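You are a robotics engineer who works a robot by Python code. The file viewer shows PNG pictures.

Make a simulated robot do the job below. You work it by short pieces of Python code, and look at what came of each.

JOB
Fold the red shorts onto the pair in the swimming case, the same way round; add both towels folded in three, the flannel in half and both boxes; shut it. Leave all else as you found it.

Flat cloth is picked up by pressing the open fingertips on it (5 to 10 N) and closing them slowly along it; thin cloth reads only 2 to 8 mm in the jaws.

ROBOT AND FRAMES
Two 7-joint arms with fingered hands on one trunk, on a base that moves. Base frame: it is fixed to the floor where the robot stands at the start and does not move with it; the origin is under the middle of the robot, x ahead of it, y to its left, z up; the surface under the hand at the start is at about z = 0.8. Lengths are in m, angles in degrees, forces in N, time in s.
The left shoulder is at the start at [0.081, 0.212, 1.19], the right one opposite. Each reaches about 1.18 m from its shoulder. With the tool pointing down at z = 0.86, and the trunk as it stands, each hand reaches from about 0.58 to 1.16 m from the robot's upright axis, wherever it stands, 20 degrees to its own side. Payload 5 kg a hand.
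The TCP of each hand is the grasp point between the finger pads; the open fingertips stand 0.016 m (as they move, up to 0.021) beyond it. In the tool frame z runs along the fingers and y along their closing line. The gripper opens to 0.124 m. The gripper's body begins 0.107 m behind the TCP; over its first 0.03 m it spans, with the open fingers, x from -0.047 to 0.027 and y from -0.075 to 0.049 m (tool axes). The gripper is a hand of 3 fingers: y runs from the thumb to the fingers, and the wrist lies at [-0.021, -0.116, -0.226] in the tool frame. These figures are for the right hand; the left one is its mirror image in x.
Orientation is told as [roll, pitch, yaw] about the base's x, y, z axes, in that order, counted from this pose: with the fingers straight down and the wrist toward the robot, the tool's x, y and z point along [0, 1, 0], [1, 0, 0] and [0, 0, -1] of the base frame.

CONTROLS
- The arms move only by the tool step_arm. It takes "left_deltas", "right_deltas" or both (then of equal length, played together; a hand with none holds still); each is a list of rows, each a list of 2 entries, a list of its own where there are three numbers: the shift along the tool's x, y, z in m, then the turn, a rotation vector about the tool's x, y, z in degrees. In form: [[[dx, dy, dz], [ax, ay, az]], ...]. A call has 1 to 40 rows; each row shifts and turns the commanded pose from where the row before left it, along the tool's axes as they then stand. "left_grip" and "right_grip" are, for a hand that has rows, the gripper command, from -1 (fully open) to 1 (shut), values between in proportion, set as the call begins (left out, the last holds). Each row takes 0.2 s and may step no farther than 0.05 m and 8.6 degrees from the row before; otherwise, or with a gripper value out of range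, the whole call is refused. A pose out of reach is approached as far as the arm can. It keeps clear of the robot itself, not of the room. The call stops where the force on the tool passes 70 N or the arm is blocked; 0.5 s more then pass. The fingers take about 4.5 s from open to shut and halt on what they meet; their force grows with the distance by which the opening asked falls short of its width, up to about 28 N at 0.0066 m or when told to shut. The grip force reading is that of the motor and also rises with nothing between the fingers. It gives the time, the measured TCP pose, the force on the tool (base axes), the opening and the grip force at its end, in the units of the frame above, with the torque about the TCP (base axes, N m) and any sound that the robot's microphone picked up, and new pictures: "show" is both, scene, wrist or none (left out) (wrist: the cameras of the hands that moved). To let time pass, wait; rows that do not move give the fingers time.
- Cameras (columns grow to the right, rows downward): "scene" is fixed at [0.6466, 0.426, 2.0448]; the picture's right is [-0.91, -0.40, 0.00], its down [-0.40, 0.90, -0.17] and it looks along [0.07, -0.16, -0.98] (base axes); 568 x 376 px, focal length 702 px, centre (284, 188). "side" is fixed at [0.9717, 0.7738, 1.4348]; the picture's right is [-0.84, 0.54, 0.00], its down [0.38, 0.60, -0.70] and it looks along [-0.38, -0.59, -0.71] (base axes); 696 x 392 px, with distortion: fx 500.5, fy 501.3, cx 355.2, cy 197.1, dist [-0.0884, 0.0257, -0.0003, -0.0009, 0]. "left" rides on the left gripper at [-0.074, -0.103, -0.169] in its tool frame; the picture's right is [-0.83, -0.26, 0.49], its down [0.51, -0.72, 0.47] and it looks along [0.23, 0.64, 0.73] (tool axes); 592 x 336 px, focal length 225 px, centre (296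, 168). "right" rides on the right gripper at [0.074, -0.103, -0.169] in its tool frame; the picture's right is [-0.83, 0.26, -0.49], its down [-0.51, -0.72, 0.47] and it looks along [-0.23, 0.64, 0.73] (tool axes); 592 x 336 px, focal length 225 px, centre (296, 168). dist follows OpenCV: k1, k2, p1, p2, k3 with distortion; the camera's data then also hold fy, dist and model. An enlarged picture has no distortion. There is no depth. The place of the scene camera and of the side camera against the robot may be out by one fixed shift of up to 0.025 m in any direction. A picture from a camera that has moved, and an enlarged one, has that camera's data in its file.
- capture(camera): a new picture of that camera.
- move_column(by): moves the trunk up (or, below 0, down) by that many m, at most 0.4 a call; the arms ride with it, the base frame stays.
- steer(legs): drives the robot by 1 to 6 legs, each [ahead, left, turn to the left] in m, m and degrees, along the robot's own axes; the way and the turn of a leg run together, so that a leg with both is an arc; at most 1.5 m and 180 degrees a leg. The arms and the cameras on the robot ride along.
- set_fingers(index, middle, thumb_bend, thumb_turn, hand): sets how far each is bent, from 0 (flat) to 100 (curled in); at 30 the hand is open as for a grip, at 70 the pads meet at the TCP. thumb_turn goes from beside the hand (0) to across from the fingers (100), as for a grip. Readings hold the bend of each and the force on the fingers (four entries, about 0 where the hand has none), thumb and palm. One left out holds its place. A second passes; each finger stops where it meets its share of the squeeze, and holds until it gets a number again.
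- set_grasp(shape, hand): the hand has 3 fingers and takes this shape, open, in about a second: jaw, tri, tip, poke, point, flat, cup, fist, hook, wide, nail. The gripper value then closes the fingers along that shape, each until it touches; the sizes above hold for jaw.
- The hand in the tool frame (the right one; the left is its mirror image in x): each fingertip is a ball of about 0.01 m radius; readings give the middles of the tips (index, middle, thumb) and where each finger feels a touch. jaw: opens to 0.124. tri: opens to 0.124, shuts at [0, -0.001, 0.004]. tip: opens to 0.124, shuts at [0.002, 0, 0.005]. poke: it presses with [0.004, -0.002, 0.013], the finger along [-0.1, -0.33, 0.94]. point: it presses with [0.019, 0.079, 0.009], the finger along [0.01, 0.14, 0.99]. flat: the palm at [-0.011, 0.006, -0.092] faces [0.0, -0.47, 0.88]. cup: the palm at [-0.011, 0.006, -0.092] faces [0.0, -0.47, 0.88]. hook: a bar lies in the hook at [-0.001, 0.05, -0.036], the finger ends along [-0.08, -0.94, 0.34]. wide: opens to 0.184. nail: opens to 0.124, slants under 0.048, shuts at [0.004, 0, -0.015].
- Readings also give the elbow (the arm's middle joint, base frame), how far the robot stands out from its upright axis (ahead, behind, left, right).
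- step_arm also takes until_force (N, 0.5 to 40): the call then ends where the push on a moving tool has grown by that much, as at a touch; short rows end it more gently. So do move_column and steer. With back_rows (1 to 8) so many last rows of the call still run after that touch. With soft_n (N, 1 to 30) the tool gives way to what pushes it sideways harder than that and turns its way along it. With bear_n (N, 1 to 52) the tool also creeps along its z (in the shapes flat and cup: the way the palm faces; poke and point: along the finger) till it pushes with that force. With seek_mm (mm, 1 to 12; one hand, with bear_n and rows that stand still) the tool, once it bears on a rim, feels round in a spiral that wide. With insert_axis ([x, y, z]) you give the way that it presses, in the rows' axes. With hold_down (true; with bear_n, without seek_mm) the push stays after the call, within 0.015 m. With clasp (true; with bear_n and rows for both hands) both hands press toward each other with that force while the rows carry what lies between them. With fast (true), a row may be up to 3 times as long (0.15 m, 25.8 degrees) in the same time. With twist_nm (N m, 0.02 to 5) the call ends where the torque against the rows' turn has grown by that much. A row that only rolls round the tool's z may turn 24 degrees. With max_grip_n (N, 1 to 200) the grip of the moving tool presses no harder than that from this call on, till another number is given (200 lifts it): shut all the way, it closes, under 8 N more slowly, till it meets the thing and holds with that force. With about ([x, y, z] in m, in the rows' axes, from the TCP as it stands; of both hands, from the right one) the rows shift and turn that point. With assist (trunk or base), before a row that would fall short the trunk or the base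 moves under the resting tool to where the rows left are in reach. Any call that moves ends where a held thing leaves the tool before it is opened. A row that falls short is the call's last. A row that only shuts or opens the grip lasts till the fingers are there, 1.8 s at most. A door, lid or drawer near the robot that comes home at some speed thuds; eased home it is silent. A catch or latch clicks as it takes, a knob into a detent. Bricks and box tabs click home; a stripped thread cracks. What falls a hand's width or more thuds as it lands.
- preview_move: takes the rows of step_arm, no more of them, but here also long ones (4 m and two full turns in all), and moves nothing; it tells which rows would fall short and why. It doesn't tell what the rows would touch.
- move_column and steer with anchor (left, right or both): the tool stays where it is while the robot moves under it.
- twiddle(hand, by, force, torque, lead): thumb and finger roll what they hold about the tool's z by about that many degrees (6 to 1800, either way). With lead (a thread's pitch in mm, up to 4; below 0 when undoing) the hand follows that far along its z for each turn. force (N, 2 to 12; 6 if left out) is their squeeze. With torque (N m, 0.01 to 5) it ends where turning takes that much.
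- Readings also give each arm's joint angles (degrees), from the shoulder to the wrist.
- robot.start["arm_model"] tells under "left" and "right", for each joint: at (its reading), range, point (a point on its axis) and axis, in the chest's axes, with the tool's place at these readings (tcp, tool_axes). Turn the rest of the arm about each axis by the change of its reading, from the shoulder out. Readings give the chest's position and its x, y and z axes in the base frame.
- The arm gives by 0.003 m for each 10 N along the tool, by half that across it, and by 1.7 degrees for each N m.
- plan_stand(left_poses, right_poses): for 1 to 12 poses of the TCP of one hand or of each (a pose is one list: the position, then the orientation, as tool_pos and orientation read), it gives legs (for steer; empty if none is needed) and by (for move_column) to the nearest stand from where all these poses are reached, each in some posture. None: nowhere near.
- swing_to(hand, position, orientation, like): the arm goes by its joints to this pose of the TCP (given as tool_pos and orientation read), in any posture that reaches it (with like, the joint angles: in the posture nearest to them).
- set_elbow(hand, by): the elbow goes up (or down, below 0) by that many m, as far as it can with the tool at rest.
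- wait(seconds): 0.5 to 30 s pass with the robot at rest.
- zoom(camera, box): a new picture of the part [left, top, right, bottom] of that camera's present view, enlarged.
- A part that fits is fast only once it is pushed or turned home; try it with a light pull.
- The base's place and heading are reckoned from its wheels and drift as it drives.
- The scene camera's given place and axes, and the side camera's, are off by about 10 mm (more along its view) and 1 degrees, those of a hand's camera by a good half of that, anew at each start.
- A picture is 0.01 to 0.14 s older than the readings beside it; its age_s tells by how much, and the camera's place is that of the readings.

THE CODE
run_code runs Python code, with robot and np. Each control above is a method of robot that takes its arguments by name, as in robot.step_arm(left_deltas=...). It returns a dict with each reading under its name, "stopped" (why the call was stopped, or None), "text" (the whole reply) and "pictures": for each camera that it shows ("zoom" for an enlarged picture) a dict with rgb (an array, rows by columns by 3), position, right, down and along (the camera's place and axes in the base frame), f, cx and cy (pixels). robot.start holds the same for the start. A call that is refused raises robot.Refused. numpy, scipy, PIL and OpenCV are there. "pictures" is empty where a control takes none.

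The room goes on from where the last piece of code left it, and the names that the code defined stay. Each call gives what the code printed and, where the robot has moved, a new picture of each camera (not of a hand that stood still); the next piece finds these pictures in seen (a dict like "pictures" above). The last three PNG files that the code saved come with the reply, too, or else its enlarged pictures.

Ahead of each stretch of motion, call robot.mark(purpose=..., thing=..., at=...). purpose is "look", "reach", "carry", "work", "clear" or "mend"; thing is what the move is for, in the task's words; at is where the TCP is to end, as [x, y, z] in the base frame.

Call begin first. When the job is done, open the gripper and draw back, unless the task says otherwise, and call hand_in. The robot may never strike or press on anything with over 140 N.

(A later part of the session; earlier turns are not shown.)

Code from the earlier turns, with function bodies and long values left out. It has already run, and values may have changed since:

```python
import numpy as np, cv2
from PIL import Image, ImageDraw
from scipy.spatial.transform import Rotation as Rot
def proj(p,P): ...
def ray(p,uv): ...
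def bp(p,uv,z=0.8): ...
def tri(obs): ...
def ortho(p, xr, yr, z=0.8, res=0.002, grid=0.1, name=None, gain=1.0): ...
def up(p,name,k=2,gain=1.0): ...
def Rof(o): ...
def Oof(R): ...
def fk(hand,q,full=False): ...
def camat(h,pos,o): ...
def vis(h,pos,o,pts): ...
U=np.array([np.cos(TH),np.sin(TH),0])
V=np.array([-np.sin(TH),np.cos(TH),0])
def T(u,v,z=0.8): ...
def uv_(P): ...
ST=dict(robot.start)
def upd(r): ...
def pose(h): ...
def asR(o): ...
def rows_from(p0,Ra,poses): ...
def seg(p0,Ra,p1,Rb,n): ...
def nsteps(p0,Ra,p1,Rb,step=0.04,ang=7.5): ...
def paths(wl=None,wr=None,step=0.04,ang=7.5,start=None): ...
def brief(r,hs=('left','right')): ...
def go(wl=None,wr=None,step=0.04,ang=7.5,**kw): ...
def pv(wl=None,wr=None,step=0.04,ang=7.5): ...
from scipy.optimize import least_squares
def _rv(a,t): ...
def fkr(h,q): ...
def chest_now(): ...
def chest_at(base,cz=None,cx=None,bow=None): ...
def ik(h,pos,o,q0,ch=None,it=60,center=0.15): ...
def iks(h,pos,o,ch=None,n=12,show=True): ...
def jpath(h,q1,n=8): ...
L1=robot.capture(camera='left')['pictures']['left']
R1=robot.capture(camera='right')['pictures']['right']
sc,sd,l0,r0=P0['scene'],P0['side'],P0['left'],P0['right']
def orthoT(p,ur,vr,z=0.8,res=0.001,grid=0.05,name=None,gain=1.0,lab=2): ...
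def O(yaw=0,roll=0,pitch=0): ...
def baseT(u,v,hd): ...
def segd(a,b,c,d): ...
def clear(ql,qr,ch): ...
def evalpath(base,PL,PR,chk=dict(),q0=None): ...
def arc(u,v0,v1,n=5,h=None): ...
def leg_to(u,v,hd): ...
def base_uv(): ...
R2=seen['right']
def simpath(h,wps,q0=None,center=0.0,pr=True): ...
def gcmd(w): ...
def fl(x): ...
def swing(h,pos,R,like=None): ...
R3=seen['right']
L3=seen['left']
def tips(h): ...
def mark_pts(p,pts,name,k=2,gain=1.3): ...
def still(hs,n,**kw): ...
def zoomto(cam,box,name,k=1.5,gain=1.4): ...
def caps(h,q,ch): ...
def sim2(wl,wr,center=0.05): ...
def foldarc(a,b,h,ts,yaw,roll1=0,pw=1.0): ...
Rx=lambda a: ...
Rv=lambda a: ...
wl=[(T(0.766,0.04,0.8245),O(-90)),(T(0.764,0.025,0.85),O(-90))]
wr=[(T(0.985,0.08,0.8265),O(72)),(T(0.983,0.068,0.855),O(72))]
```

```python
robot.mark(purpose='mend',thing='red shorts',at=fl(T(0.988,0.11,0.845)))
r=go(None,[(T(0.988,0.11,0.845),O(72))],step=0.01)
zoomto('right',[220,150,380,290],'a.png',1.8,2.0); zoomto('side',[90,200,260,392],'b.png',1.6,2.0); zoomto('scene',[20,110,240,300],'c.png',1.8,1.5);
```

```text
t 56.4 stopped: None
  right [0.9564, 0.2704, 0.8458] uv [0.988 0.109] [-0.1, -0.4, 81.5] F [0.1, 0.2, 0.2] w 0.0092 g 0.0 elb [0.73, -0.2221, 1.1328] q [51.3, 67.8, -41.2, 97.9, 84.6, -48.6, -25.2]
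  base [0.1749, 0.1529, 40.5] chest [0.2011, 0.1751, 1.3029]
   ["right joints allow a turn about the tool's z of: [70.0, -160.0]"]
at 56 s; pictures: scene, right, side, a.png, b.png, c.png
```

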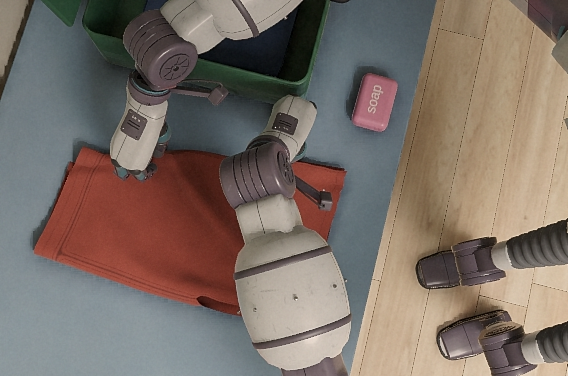

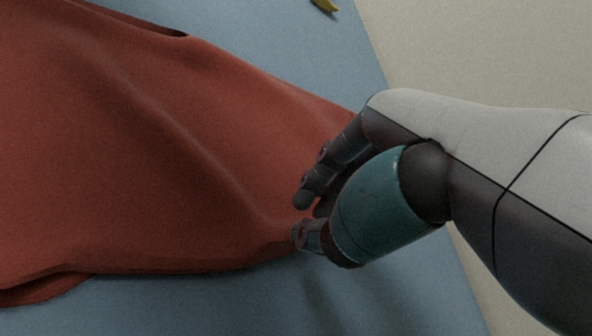

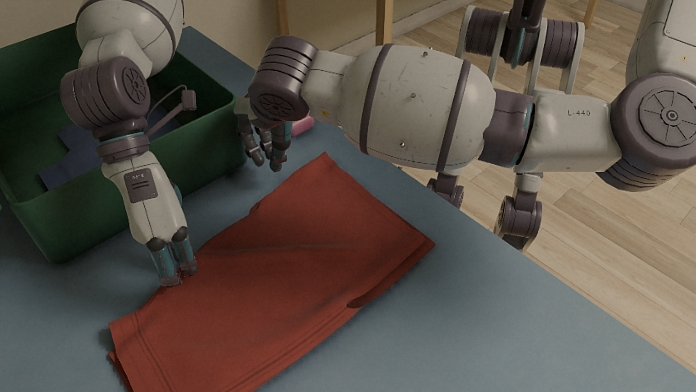

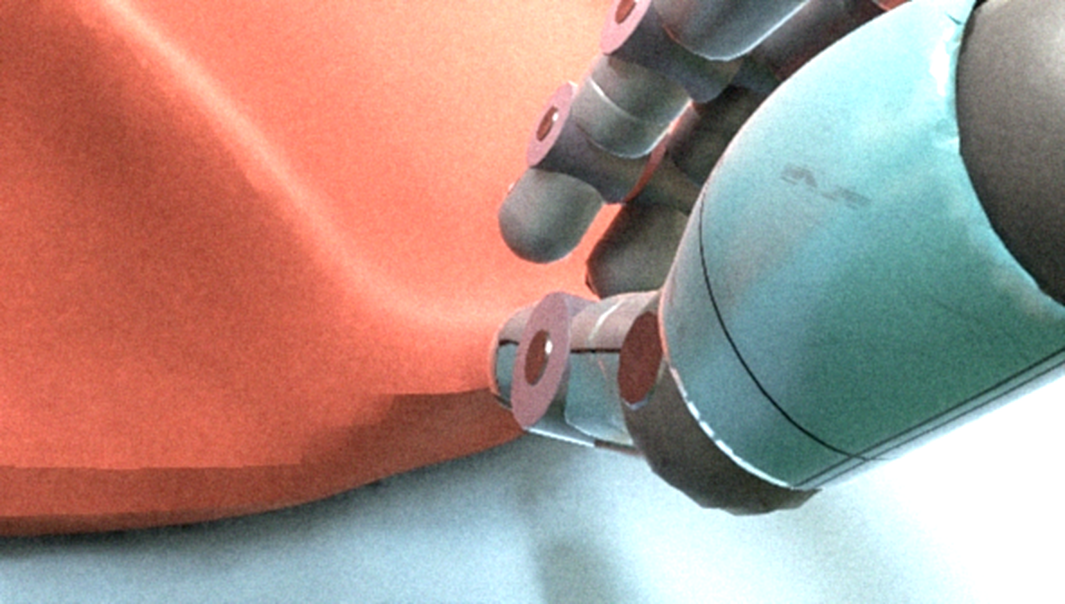

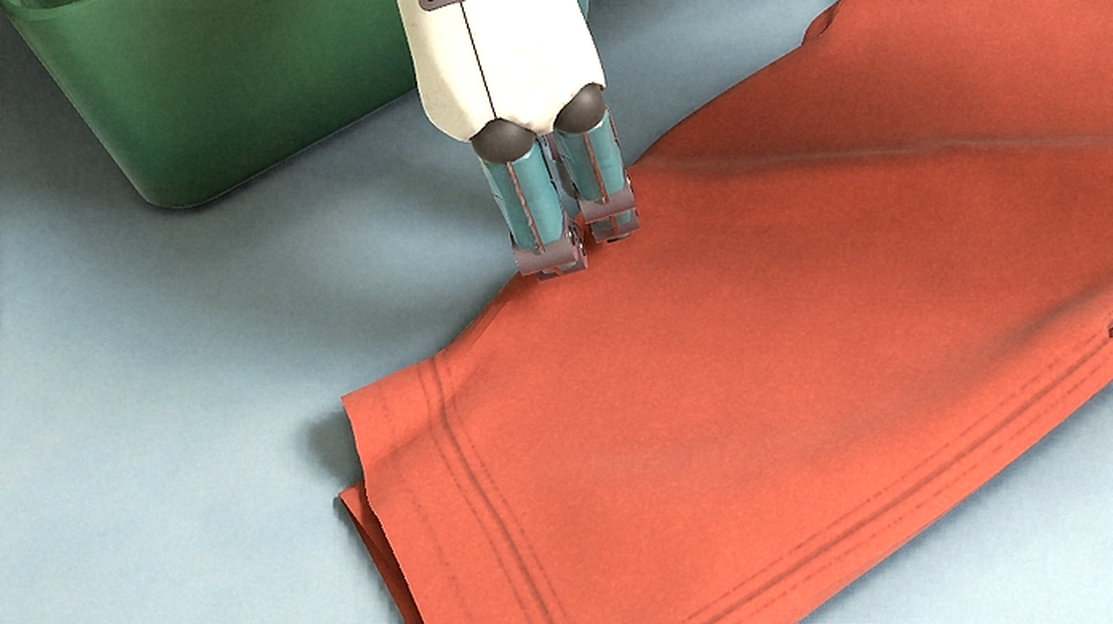

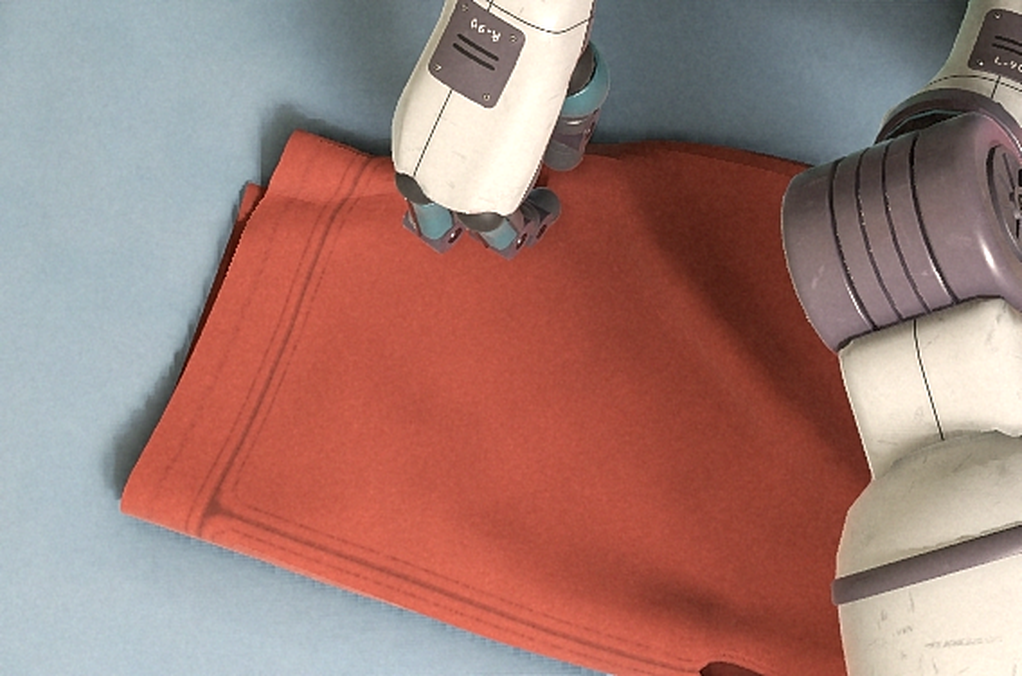

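```python
wl=[(T(0.76,0.06,0.92),O(-85)),(T(0.76,0.42,1.02),O(-20))]
wr=[(T(0.985,0.11,0.92),O(72)),(T(0.86,0.0,1.05),O(25))]
sim2(wl,wr); pv(wl,wr)
robot.mark(purpose='clear',thing='red shorts',at=fl(wl[-1][0]))
r=go(wl,wr,step=0.03,left_grip=gcmd(0.08),right_grip=gcmd(0.08))
zoomto('side',[80,110,480,392],'a.png',1.6,1.7); zoomto('scene',[0,110,380,376],'b.png',1.8,1.5); zoomto('right',[0,0,340,250],'c.png',1.8,1.7);
```

```text
L [ 87.   2. -83.  95.  82. -65. -28.] e0.000 m25 [0.52 0.54] 1.1 | R [ 55.  71. -39. 102.  86. -54. -21.] e0.000 m42 [ 0.69 -0.35] 1.16 clr 0.067
L [ 90.  37. -71. 116.  62. -68.  24.] e0.000 m28 [0.32 0.75] 1.16 | R [ 51. 106. -40. 136.  60. -49.  59.] e0.000 m8 [ 0.57 -0.45] 1.4 clr 0.293
12 rows: every row is in reach
left fingertips at the last pose, as now bent (base frame): [[0.691, 0.528, 1.015], [0.696, 0.552, 1.015], [0.665, 0.542, 1.016]]
right fingertips at the last pose, as now bent (base frame): [[0.855, 0.157, 1.045], [0.869, 0.138, 1.045], [0.836, 0.135, 1.047]]
t 61.0 stopped: None
  left [0.6795, 0.5392, 1.0199] uv [0.759 0.42 ] [0.0, -0.1, -10.3] F [0.2, -0.2, -0.2] w 0.0799 g 0.0 elb [0.1899, 0.7901, 1.1502] q [88.5, 37.1, -69.2, 116.3, 61.3, -69.3, 24.2]
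  right [0.8477, 0.1429, 1.0505] uv [0.86  0.001] [0.1, 0.3, 34.4] F [0.3, 0.2, 0.1] w 0.0785 g 0.1 elb [0.6371, -0.346, 1.3979] q [51.7, 105.0, -40.8, 135.8, 60.0, -50.0, 58.8]
  base [0.1749, 0.1529, 40.5] chest [0.2008, 0.1747, 1.3038]
   ["left joints allow a turn about the tool's z of: [200.0, -140.0]", "right joints allow a turn about the tool's z of: [60.0, -220.0]"]
at 61 s; pictures: scene, right, left, side, a.png, b.png, c.png
```

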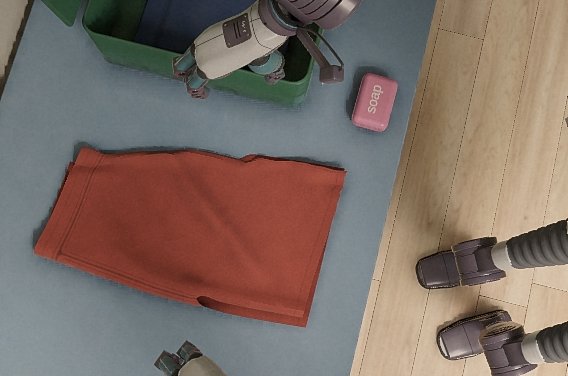

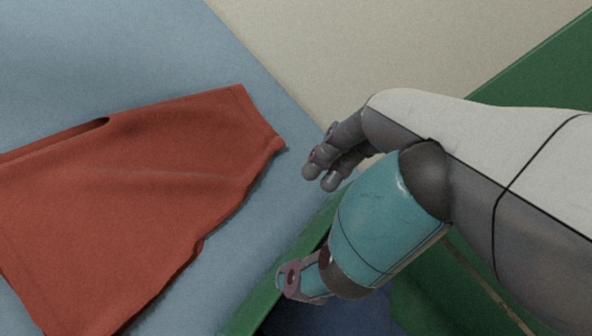

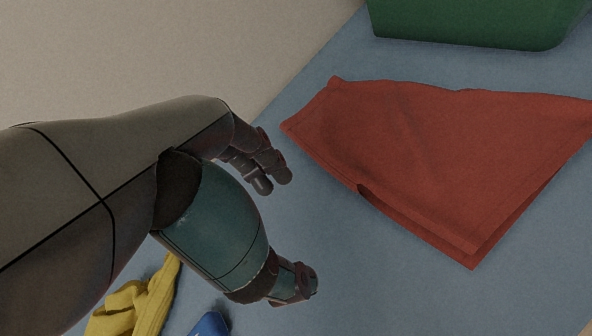

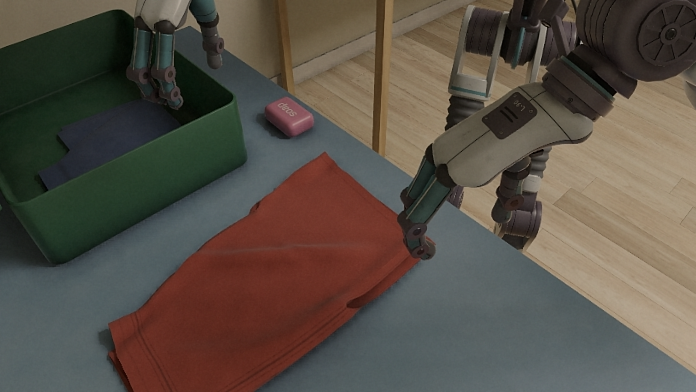

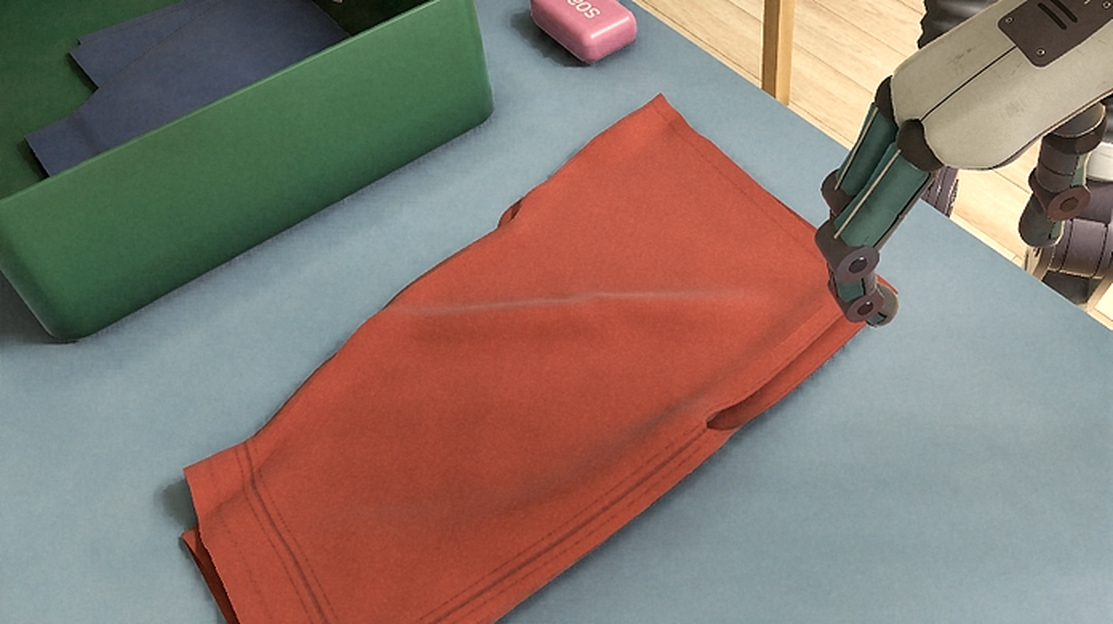

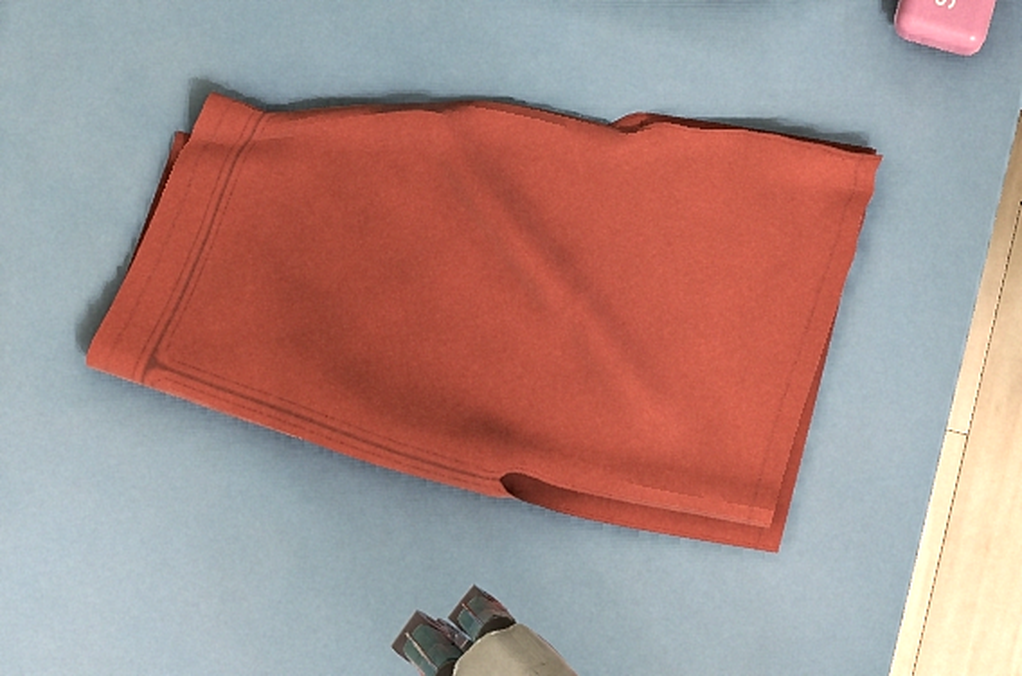

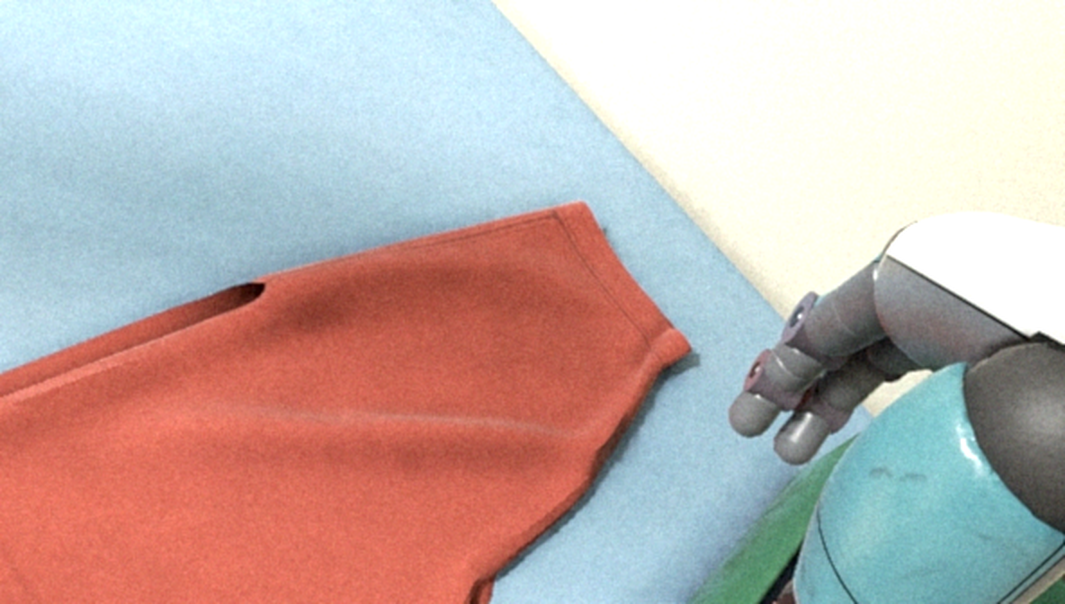

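```python
S5={k:robot.capture(camera=k)['pictures'][k] for k in ['scene','side','left','right']}
zoomto('right',[90,120,310,336],'a.png',1.9,1.8)
orthoT(S5['right'],(0.62,1.2),(-0.1,0.45),z=0.812,res=0.0007,name='b.png',gain=1.5);
orthoT(S5['left'],(0.62,1.2),(-0.1,0.45),z=0.812,res=0.0007,name='c.png',gain=1.8);
```

```text
at 61 s; pictures: a.png, b.png, c.png
```

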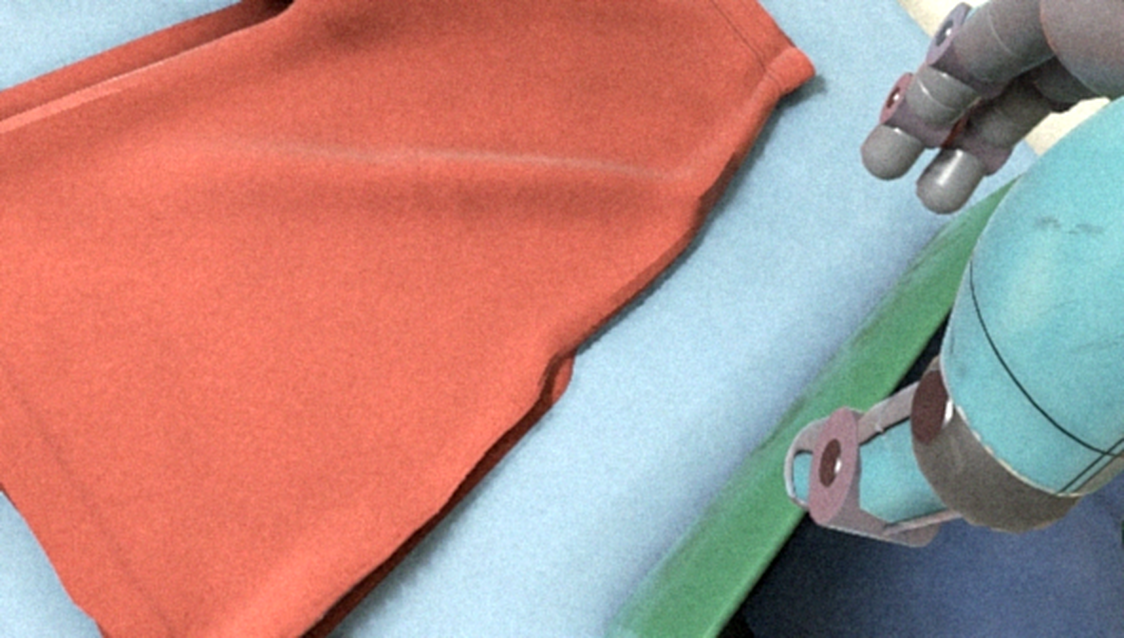

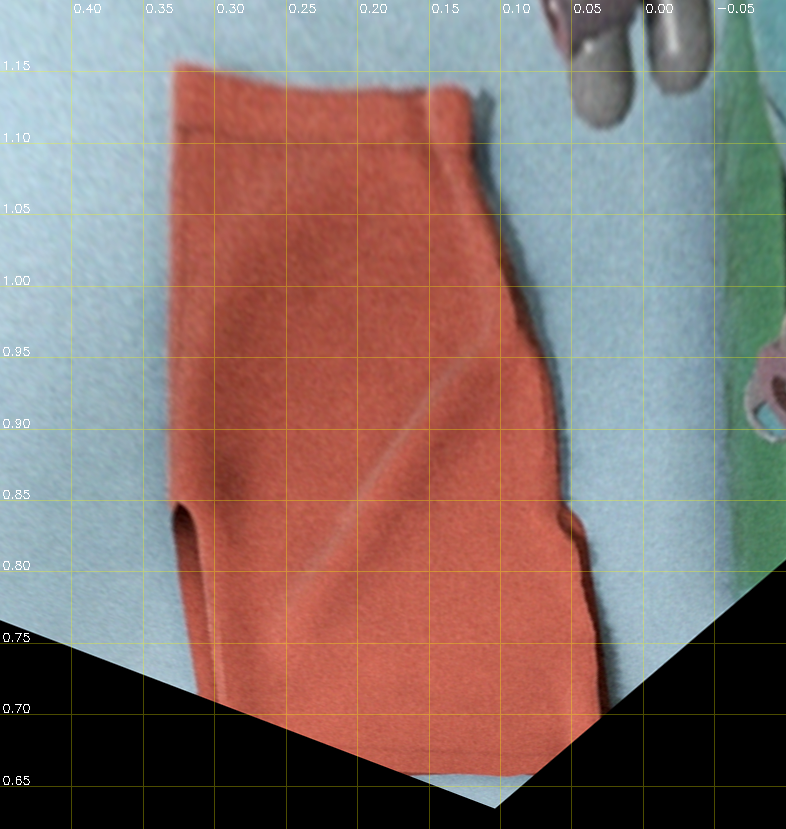

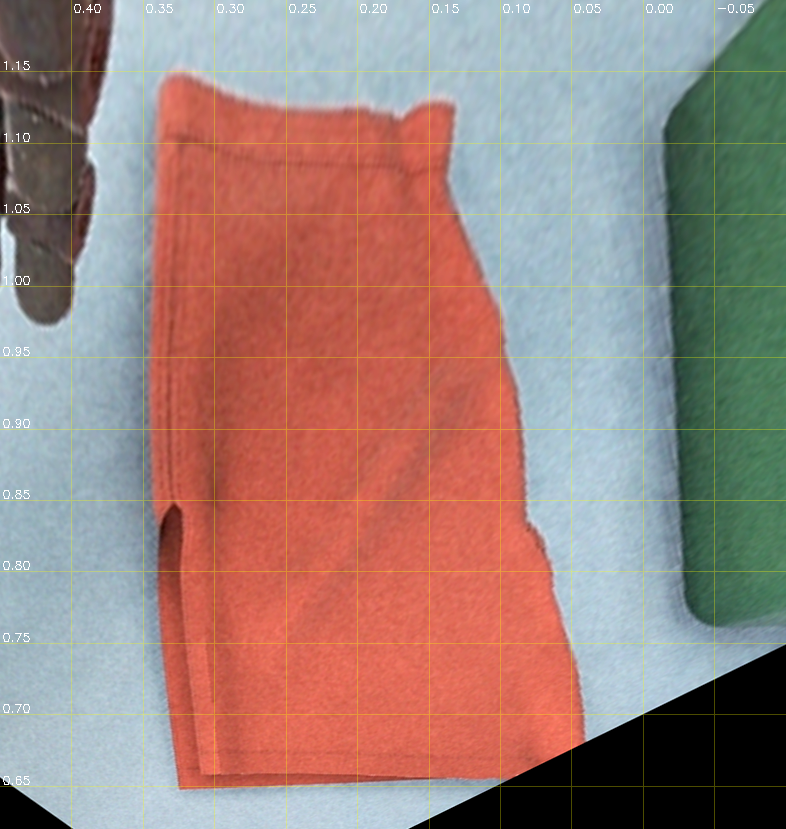

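```python
def circ(p,pts,name,k=2,gain=1.6,rad=0.01):
    a=np.clip(p['rgb'].astype(float)*gain,0,255).astype(np.uint8); a=cv2.resize(a,None,fx=k,fy=k,interpolation=cv2.INTER_CUBIC)
    for P in pts:
        q=proj(p,P); d=np.linalg.norm(P-p['position'])
        if np.isfinite(q).all(): cv2.circle(a,(int(q[0]*k),int(q[1]*k)),int(rad/d*p['f']*k),(0,255,0),1); cv2.drawMarker(a,(int(q[0]*k),int(q[1]*k)),(0,255,0),cv2.MARKER_CROSS,8,1); print(np.round(q*k,1))
    Image.fromarray(a).save(name)
ZR=robot.zoom(camera='right',box=[250,140,380,310])['pictures']['zoom']; ZL=robot.zoom(camera='left',box=[212,140,342,310])['pictures']['zoom']
circ(ZR,tips('right'),'a.png',k=2.5); circ(ZL,tips('left'),'b.png',k=2.5,gain=2.0)
ZS=robot.zoom(camera='side',box=[120,20,540,280])['pictures']['zoom']
circ(ZS,list(tips('left'))+list(tips('right')),'c.png',gain=2)
TIP5={h:tips(h) for h in ['left','right']}; POSE5={h:pose(h) for h in ['left','right']}
```

```text
[691.4 164.9]
[779.7 219.7]
[583.6 653.3]
[796. 164.]
[701.1 218.7]
[893.7 647.9]
[966.7 660.3]
[998.8 709.6]
[1209.2  598.4]
[227.3 263.4]
[184.5 252.4]
[340.9 149.8]
at 61 s; pictures: a.png, b.png, c.png
```

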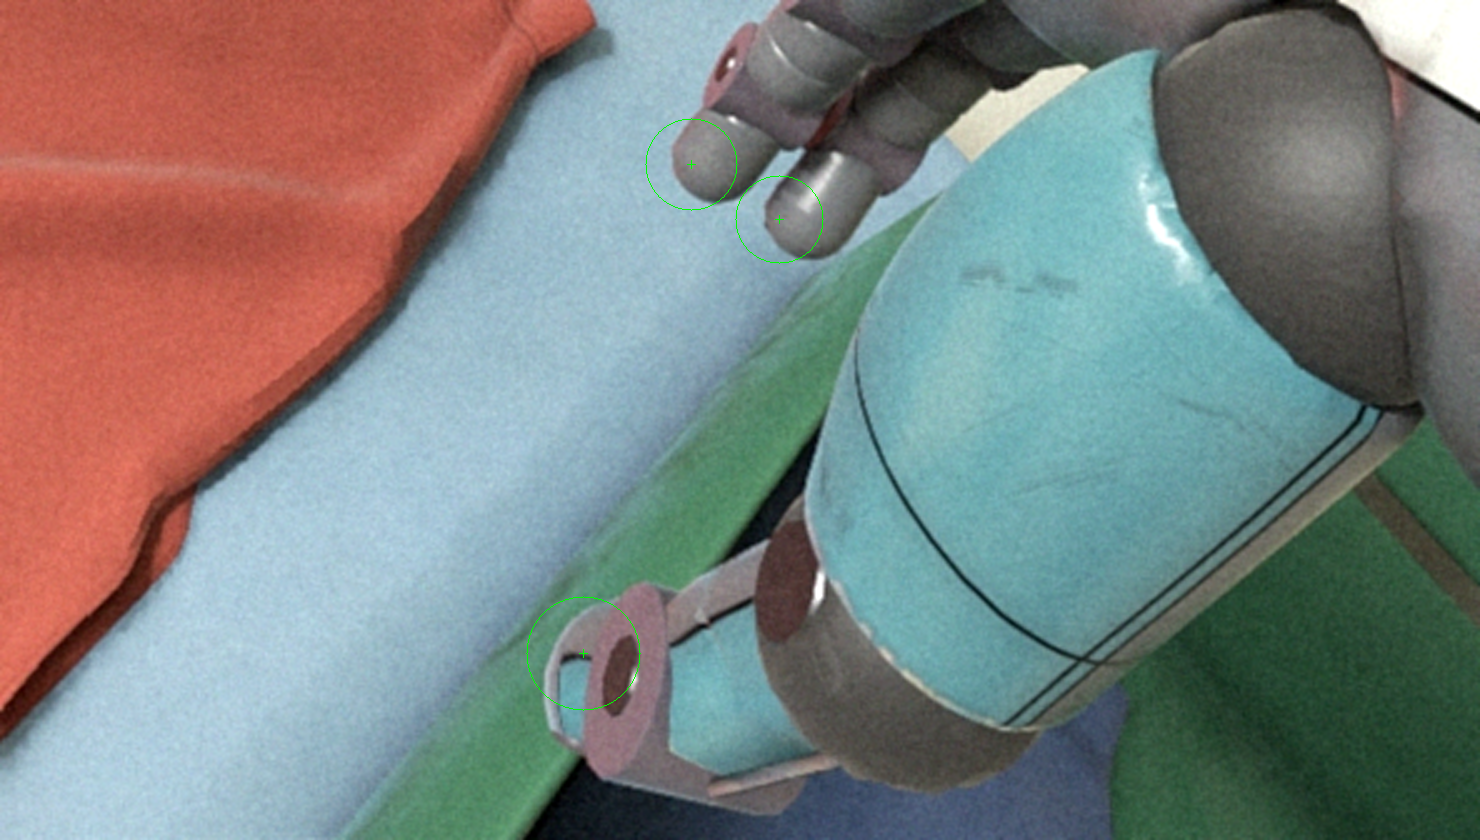

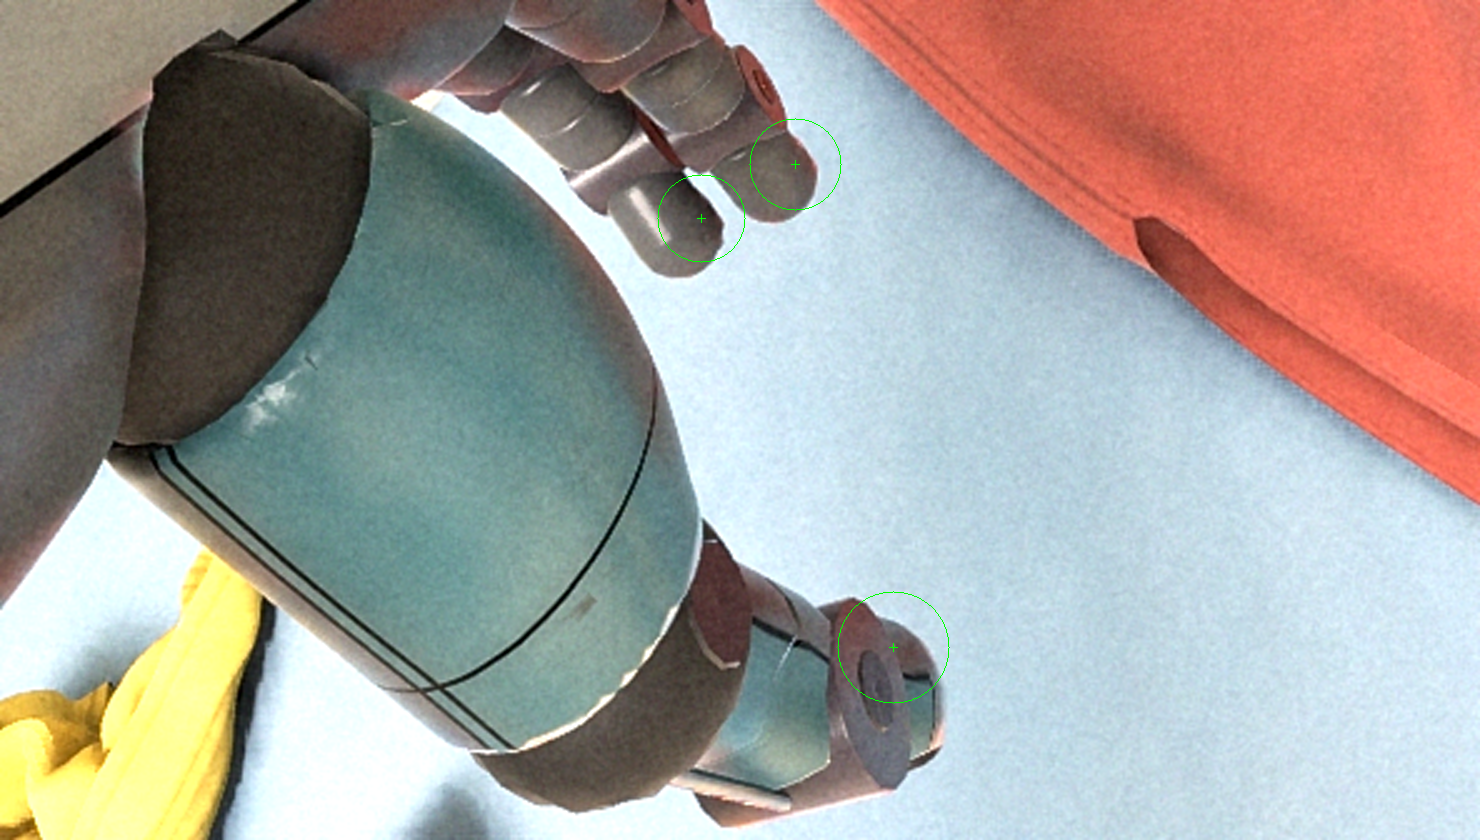

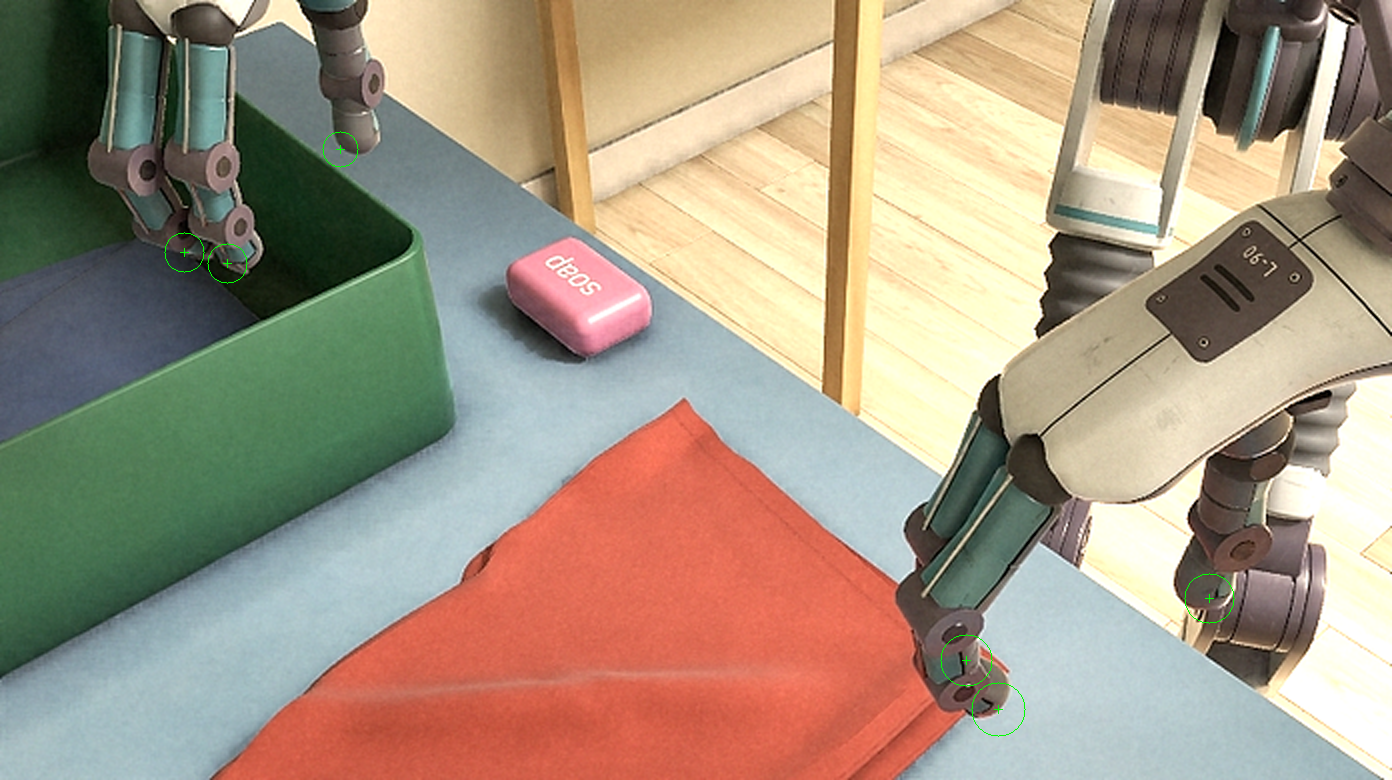

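```python
from scipy.spatial import cKDTree
def redcontour(p,k=4):
    a=cv2.GaussianBlur(cv2.resize(p['rgb'].astype(np.float32),None,fx=k,fy=k,interpolation=cv2.INTER_CUBIC),(0,0),2)
    s=a.sum(-1)+1; red=(a[...,0]-(a[...,1]+a[...,2])/2)/s; gb=np.abs(a[...,1]-a[...,2])/s; blue=(a[...,2]-a[...,0])/s
    m=((red>0.12)&(gb<0.09)&(a[...,0]>1.45*a[...,1])).astype(np.uint8)
    n,lab,st,_=cv2.connectedComponentsWithStats(m); keep=np.isin(lab,[i for i in range(1,n) if st[i,4]>400*k*k]).astype(np.uint8)
    cs,_=cv2.findContours(keep,cv2.RETR_EXTERNAL,cv2.CHAIN_APPROX_NONE); out=[]
    sm=cv2.GaussianBlur(keep.astype(np.float32),(0,0),4); gy,gx=np.gradient(sm)
    for c in cs:
        for x,y in c[::10,0]:
            g=np.array([gx[y,x],gy[y,x]]); g/=np.linalg.norm(g)+1e-9; q=(np.array([x,y])-g*5*k).astype(int)
            if min(x,y)<3*k or x>m.shape[1]-3*k or y>m.shape[0]-3*k or not(0<=q[0]<m.shape[1] and 0<=q[1]<m.shape[0]): continue
            if blue[q[1],q[0]]>0.02 and s[q[1],q[0]]>170 and a[q[1],q[0],2]>0.97*a[q[1],q[0],1]: out.append(((x+0.5)/k,(y+0.5)/k))
    return np.array(out)
def bpN(p,uv,z):
    x=(uv[:,0]-p['cx'])/p['f']; y=(uv[:,1]-p['cy'])/p.get('fy',p['f'])
    if p.get('dist') is not None:
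        q=cv2.undistortPoints(np.stack([x,y],-1)[:,None,:].astype(float),np.eye(3),np.array(p['dist']))[:,0]; x,y=q.T
    d=np.array(p['along'])+x[:,None]*np.array(p['right'])+y[:,None]*np.array(p['down']); o=np.array(p['position'])
    return o+d*((z-o[2])/d[:,2])[:,None]
VIEWS=dict(sc=('scene',0,sc),sd=('side',0,sd),l0=('left',0,l0),r0=('right',0,r0),L1=('left',0,L1),R2=('right',1,R2),R3=('right',1,R3),L3=('left',1,L3))
CT={k:redcontour(v[2]) for k,v in VIEWS.items()}; print({k:len(v) for k,v in CT.items()})
def plotCT(get,name):
    im=np.zeros((900,1100,3),np.uint8); cols=[(255,255,255),(255,255,0),(255,0,0),(0,255,0),(255,0,255),(0,255,255),(0,128,255),(255,128,0)]
    for (k,v),c in zip(VIEWS.items(),cols):
        for u,w in uv_(get(k)): cv2.circle(im,(int((0.7-w)*1500),int((1.2-u)*1500)),1,c,-1)
    Image.fromarray(im).save(name)
plotCT(lambda k:bpN(VIEWS[k][2],CT[k],0.805),'a.png')
```

```text
{'sc': 360, 'sd': 318, 'l0': 172, 'r0': 153, 'L1': 132, 'R2': 130, 'R3': 153, 'L3': 241}
at 61 s; pictures: a.png
```

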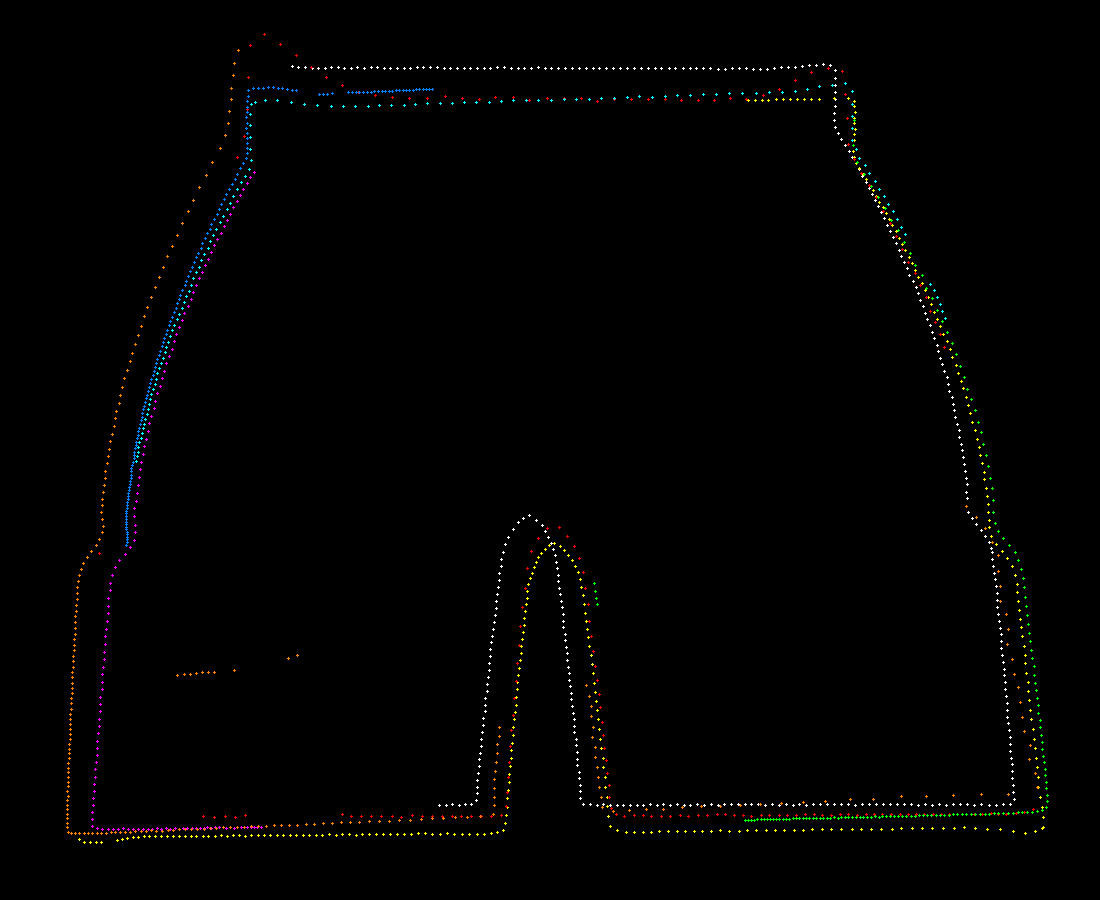

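```python
ref=uv_(bpN(sc,CT['sc'],0.805)); c0=np.mean([ref[(ref[:,0]<0.8)&(ref[:,0]>0.7)&(abs(ref[:,1]-0.33)<0.02),1].mean(),ref[(ref[:,0]<0.8)&(ref[:,0]>0.7)&(abs(ref[:,1]-0.37)<0.02),1].mean()])
half=ref[(ref[:,1]<=c0)&(ref[:,0]<1.10)]; full=np.vstack([half,np.c_[half[:,0],2*c0-half[:,1]]]); kd0=cKDTree(full)
nrm=[]
for p in full:
    i=kd0.query(p,k=5)[1]; w,vv=np.linalg.eigh(np.cov(full[i].T)); nrm.append(vv[:,0])
nrm=np.array(nrm)
def corr(p,d):
    M=np.array([p['right'],p['down'],p['along']]).T; M2=M@Rot.from_rotvec(np.radians(d[:3])).as_matrix(); q=dict(p)
    q['right'],q['down'],q['along']=M2.T; q['position']=np.array(p['position'])+M@d[3:6]; return q
def move(p,b,c):
    Rz=Rot.from_euler('z',b[2],degrees=True).as_matrix(); q=dict(p)
    for k in['right','down','along']: q[k]=Rz@p[k]
    q['position']=Rz@(p['position']-c)+c+np.array([b[0],b[1],0]); return q
bc=np.array([0.175,0.153,0]); cams=['scene','side','left','right']; keys=list(VIEWS)
use={}
for k in keys:
    P=uv_(bpN(VIEWS[k][2],CT[k],0.805)); use[k]=(P[:,0]<1.07)&(kd0.query(P+(0 if k=='sc' else np.array([0.01,0.018])))[0]<0.03)
tipobs={'right':(ZR,np.array([[715,160],[808,216]])/2.5),'left':(ZL,np.array([[773,178],[678,232]])/2.5)}
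sideobs=np.array([[985,690],[1203,588],[352,133],[240,252]])/2
def unpack(x): return {c:x[6*i:6*i+6] for i,c in enumerate(cams)},x[24:27],x[27:32],x[32],x[33:36],x[36:].reshape(-1,3)
def getcam(k,x):
    D,b,sh,z,to,arm=unpack(x); c,stn,p=VIEWS[k]; q=corr(p,D[c])
    if c in('left','right'): q['position']=q['position']+arm[keys.index(k)]
    return move(q,b,bc) if stn else q
def resid(x):
    D,b,sh,z,to,arm=unpack(x); out=[]
    for k in keys:
        q=getcam(k,x); P3=bpN(q,CT[k][use[k]],z); P=uv_(P3)-[0.88,0.33]; a=np.radians(sh[2]); P=(P@np.array([[np.cos(a),-np.sin(a)],[np.sin(a),np.cos(a)]]))*(1+sh[3:5])+[0.88,0.33]+sh[:2]
        i=kd0.query(P)[1]; d=np.linalg.norm(P3-q['position'],axis=1); sig=0.001+0.7*d*d/(q['position'][2]-z)/q['f']
        out.append(((P-full[i])*nrm[i]).sum(1)/sig*0.35)
    for h in tipobs:
        p,o=tipobs[h]; t=to*np.array([1 if h=='right' else -1,1,1]); out.append(((proj(corr(p,D[h]),TIP5[h][:2]+POSE5[h][1]@t)-o)/1.5).ravel())
    pts=np.array([TIP5['left'][1],TIP5['left'][2],TIP5['right'][2],TIP5['right'][0]])+[0,0,-to[2]]; Rz=Rot.from_euler('z',b[2],degrees=True).as_matrix()
    pts=(pts-bc)@Rz.T+bc+[b[0],b[1],0]; out.append(((proj(corr(ZS,D['side']),pts)-sideobs)/4).ravel())
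    for c in cams: out.append(D[c]/(np.array([.7,.7,.7,.015,.015,.02]) if c in('scene','side') else np.array([.4,.4,.4,.003,.003,.003])))
    out+= [b/[0.006,0.006,0.7],sh[3:5]/0.03,[(z-0.806)/0.003],to/[0.001,0.003,0.004],arm.ravel()/0.0025]
    return np.concatenate(out)
x0=np.zeros(36+3*len(keys)); x0[32]=0.806; x0[27:29]=[0.008,0.015]
sol=least_squares(resid,x0,loss='soft_l1',x_scale='jac',max_nfev=60); X=sol.x
D,b,sh,z,to,arm=unpack(X); np.set_printoptions(precision=4,suppress=True,linewidth=160); print(D,b,sh,z,to,arm,sol.cost)
plotCT(lambda k:bpN(getcam(k,X),CT[k],z),'a.png')
```

```text
{'scene': array([ 0.4426,  0.186 , -0.6331,  0.0053, -0.01  ,  0.0165]), 'side': array([-0.0945, -0.528 ,  0.2092, -0.0048,  0.0011,  0.0022]), 'left': array([ 0.4513,  0.1795, -0.0627,  0.0009, -0.0033,  0.0042]), 'right': array([ 0.1226, -0.0057,  0.8351, -0.002 , -0.0013,  0.0026])} [ 0.0024  0.0038 -1.2824] [0.009  0.0231 0.5994 0.0155 0.0113] 0.8065923886613644 [-0.0007  0.0016 -0.0036] [[-0.     -0.      0.    ]
 [ 0.      0.     -0.    ]
 [-0.0008 -0.0005 -0.0008]
 [ 0.0002 -0.0019  0.0006]
 [ 0.      0.0026  0.0008]
 [-0.0004  0.0006 -0.0003]
 [ 0.0009  0.0032  0.001 ]
 [-0.0005 -0.0016  0.0001]] 16.32879537041841
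at 61 s; pictures: a.png
```

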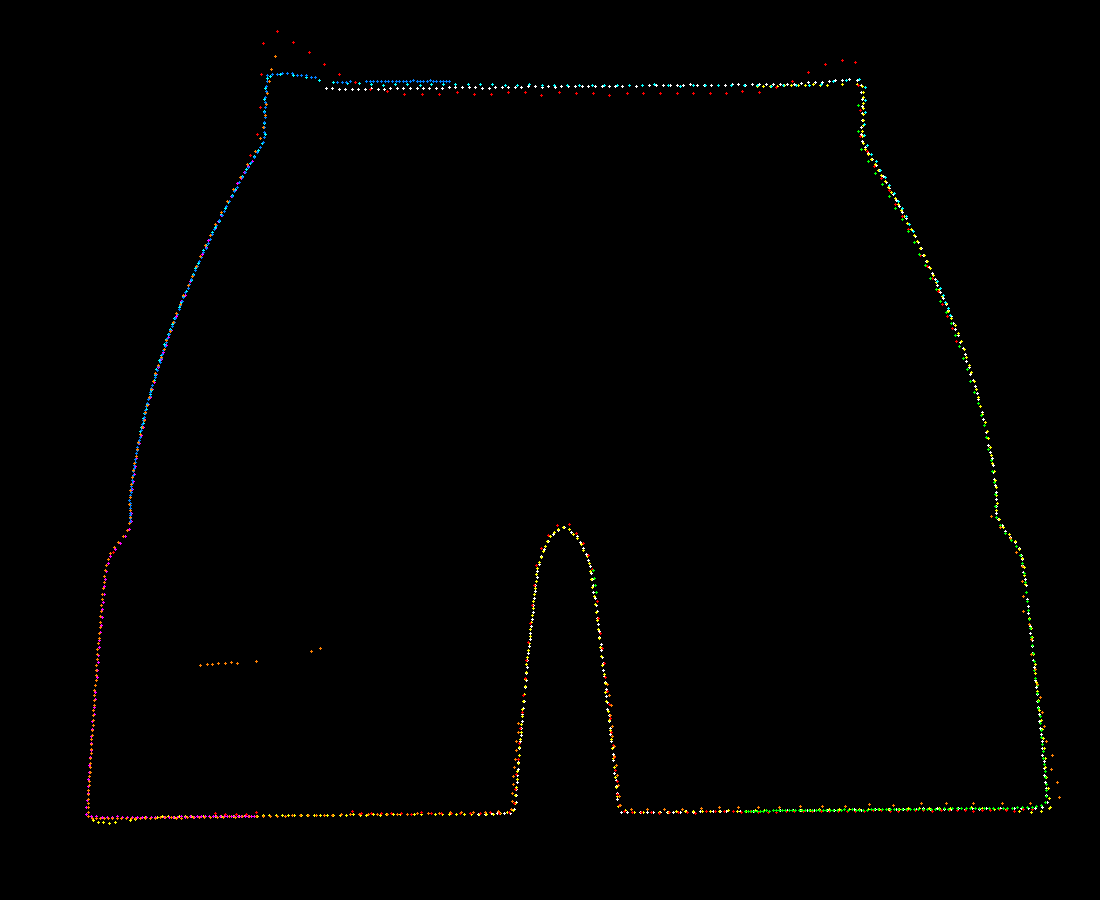

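```python
CORR={c:D[c].copy() for c in cams}
fe=np.array([bp(corr(sc,CORR['scene']),p,0.804) for p in [(436,0),(351,375)]]+[bp(corr(L1,CORR['left']),p,0.804) for p in [(315,233),(591,318)]]+[bp(corr(r0,CORR['right']),p,0.804) for p in [(0,219),(487,322)]]+[bp(corr(sd,CORR['side']),p,0.804) for p in [(190,26.5),(696,375)]])
print(uv_(fe)); print(np.polyfit(uv_(fe)[:,1],uv_(fe)[:,0],1))
TH0=10.0
FR=dict(Rz=np.eye(3),t=np.zeros(3))   # reckoned = Rz@true+t
def setframe(b,c):
    global U,V,ORG,THD
    Rb=Rot.from_euler('z',b[2],degrees=True).as_matrix(); c=np.array([c[0],c[1],0])   # true=Rb(reck-c)+c+b
    FR['Rz']=Rb.T; FR['t']=c-Rb.T@(c+np.array([b[0],b[1],0])); _ax()
def _ax():
    global U,V,ORG,THD
    a=np.radians(TH0); U=FR['Rz']@np.array([np.cos(a),np.sin(a),0]); V=FR['Rz']@np.array([-np.sin(a),np.cos(a),0]); ORG=FR['t'].copy(); THD=np.degrees(np.arctan2(U[1],U[0]))
def T(u,v,z=0.8): return ORG+U*u+V*v+np.array([0,0,z])
def uv_(P): P=np.asarray(P,float)[...,:3]-ORG; return np.stack([P@U,P@V],-1)
def uvz(P): P=np.asarray(P,float); return np.round(np.concatenate([uv_(P),P[...,2:3]],-1),3)
def O(yaw=0,roll=0,pitch=0): return Rot.from_euler('z',THD,degrees=True).as_matrix()@Rof([roll,pitch,yaw])
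def baseT(u,v,hd): p=T(u,v); return (p[0],p[1],hd+THD)
def base_uv():
    x,y,h=ST['robot x, y, heading']; return np.round(np.r_[uv_([x,y,0]),h-THD],3)
def C(name,p):
    q=corr(p,CORR[name])
    if name in('scene','side'):
        for k in['right','down','along']: q[k]=FR['Rz']@q[k]
        q['position']=FR['Rz']@q['position']+FR['t']
    return q
def cap(name): return C(name,robot.capture(camera=name)['pictures'][name])
def zoomto(cam,box,name=None,k=1.8,gain=1.4):
    p=C(cam,robot.zoom(camera=cam,box=box)['pictures']['zoom'])
    if name: up(p,name,k,gain)
    return p
def orthoT(p,ur,vr,z=0.806,res=0.001,grid=0.05,name=None,gain=1.0):
    q=dict(p); M=np.array([U,V,[0,0,1]])
    for k in ['right','down','along']: q[k]=M@np.array(p[k])
    q['position']=M@(np.array(p['position'])-ORG)
    return ortho(q,ur,vr,z,res,grid,name,gain)
setframe([0,0,0],[0,0])
R1c,L1c,scc,sdc,r0c=C('right',R1),C('left',L1),C('scene',sc),C('side',sd),C('right',r0)
for n,obs in [('blue waist outer',[(R1c,(156,117)),(sdc,(38.5,175))]),('blue hem outer',[(R1c,(196,145)),(sdc,(58,135))]),('rim FR',[(R1c,(292,204)),(sdc,(119,9))]),('rim FL',[(scc,(303,81)),(sdc,(233,95)),(r0c,(303,83))]),('rim BL',[(scc,(85,27)),(sdc,(13,204)),(R1c,(8,17))])]:
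    P,e=tri(obs); print(n,uvz(P),e)
orthoT(R1c,(0.7,1.2),(-0.65,0.0),z=0.822,res=0.0007,name='a.png',gain=1.8);
orthoT(scc,(0.7,1.3),(-0.4,0.1),z=0.822,res=0.0007,name='b.png',gain=1.8);
orthoT(sdc,(0.7,1.3),(-0.65,0.1),z=0.952,res=0.0007,name='c.png',gain=1.8);
LEFT0=orthoT(L1c,(0.5,1.35),(0.4,1.3),z=0.815,gain=1.2)
setframe(b,bc); print(base_uv())
```

```text
[[ 0.5754 -0.3385]
 [ 0.5652  0.3626]
 [ 0.5596  1.161 ]
 [ 0.5657  0.5276]
 [ 0.5641  0.1457]
 [ 0.5766 -0.6367]
 [ 0.5841 -0.6468]
 [ 0.5681  0.695 ]]
[-0.0111  0.5716]
blue waist outer [ 1.091 -0.297  0.825] [0.0026, 0.0026]
blue hem outer [ 1.02  -0.395  0.822] [0.0009, 0.0009]
rim FR [ 0.773 -0.552  0.951] [0.0017, 0.0017]
rim FL [ 0.77  -0.075  0.954] [0.0032, 0.0035, 0.0029]
rim BL [ 1.132 -0.067  0.955] [0.0079, 0.0059, 0.0096]
[ 0.202  0.124 29.218]
at 61 s; pictures: a.png, b.png, c.png
```

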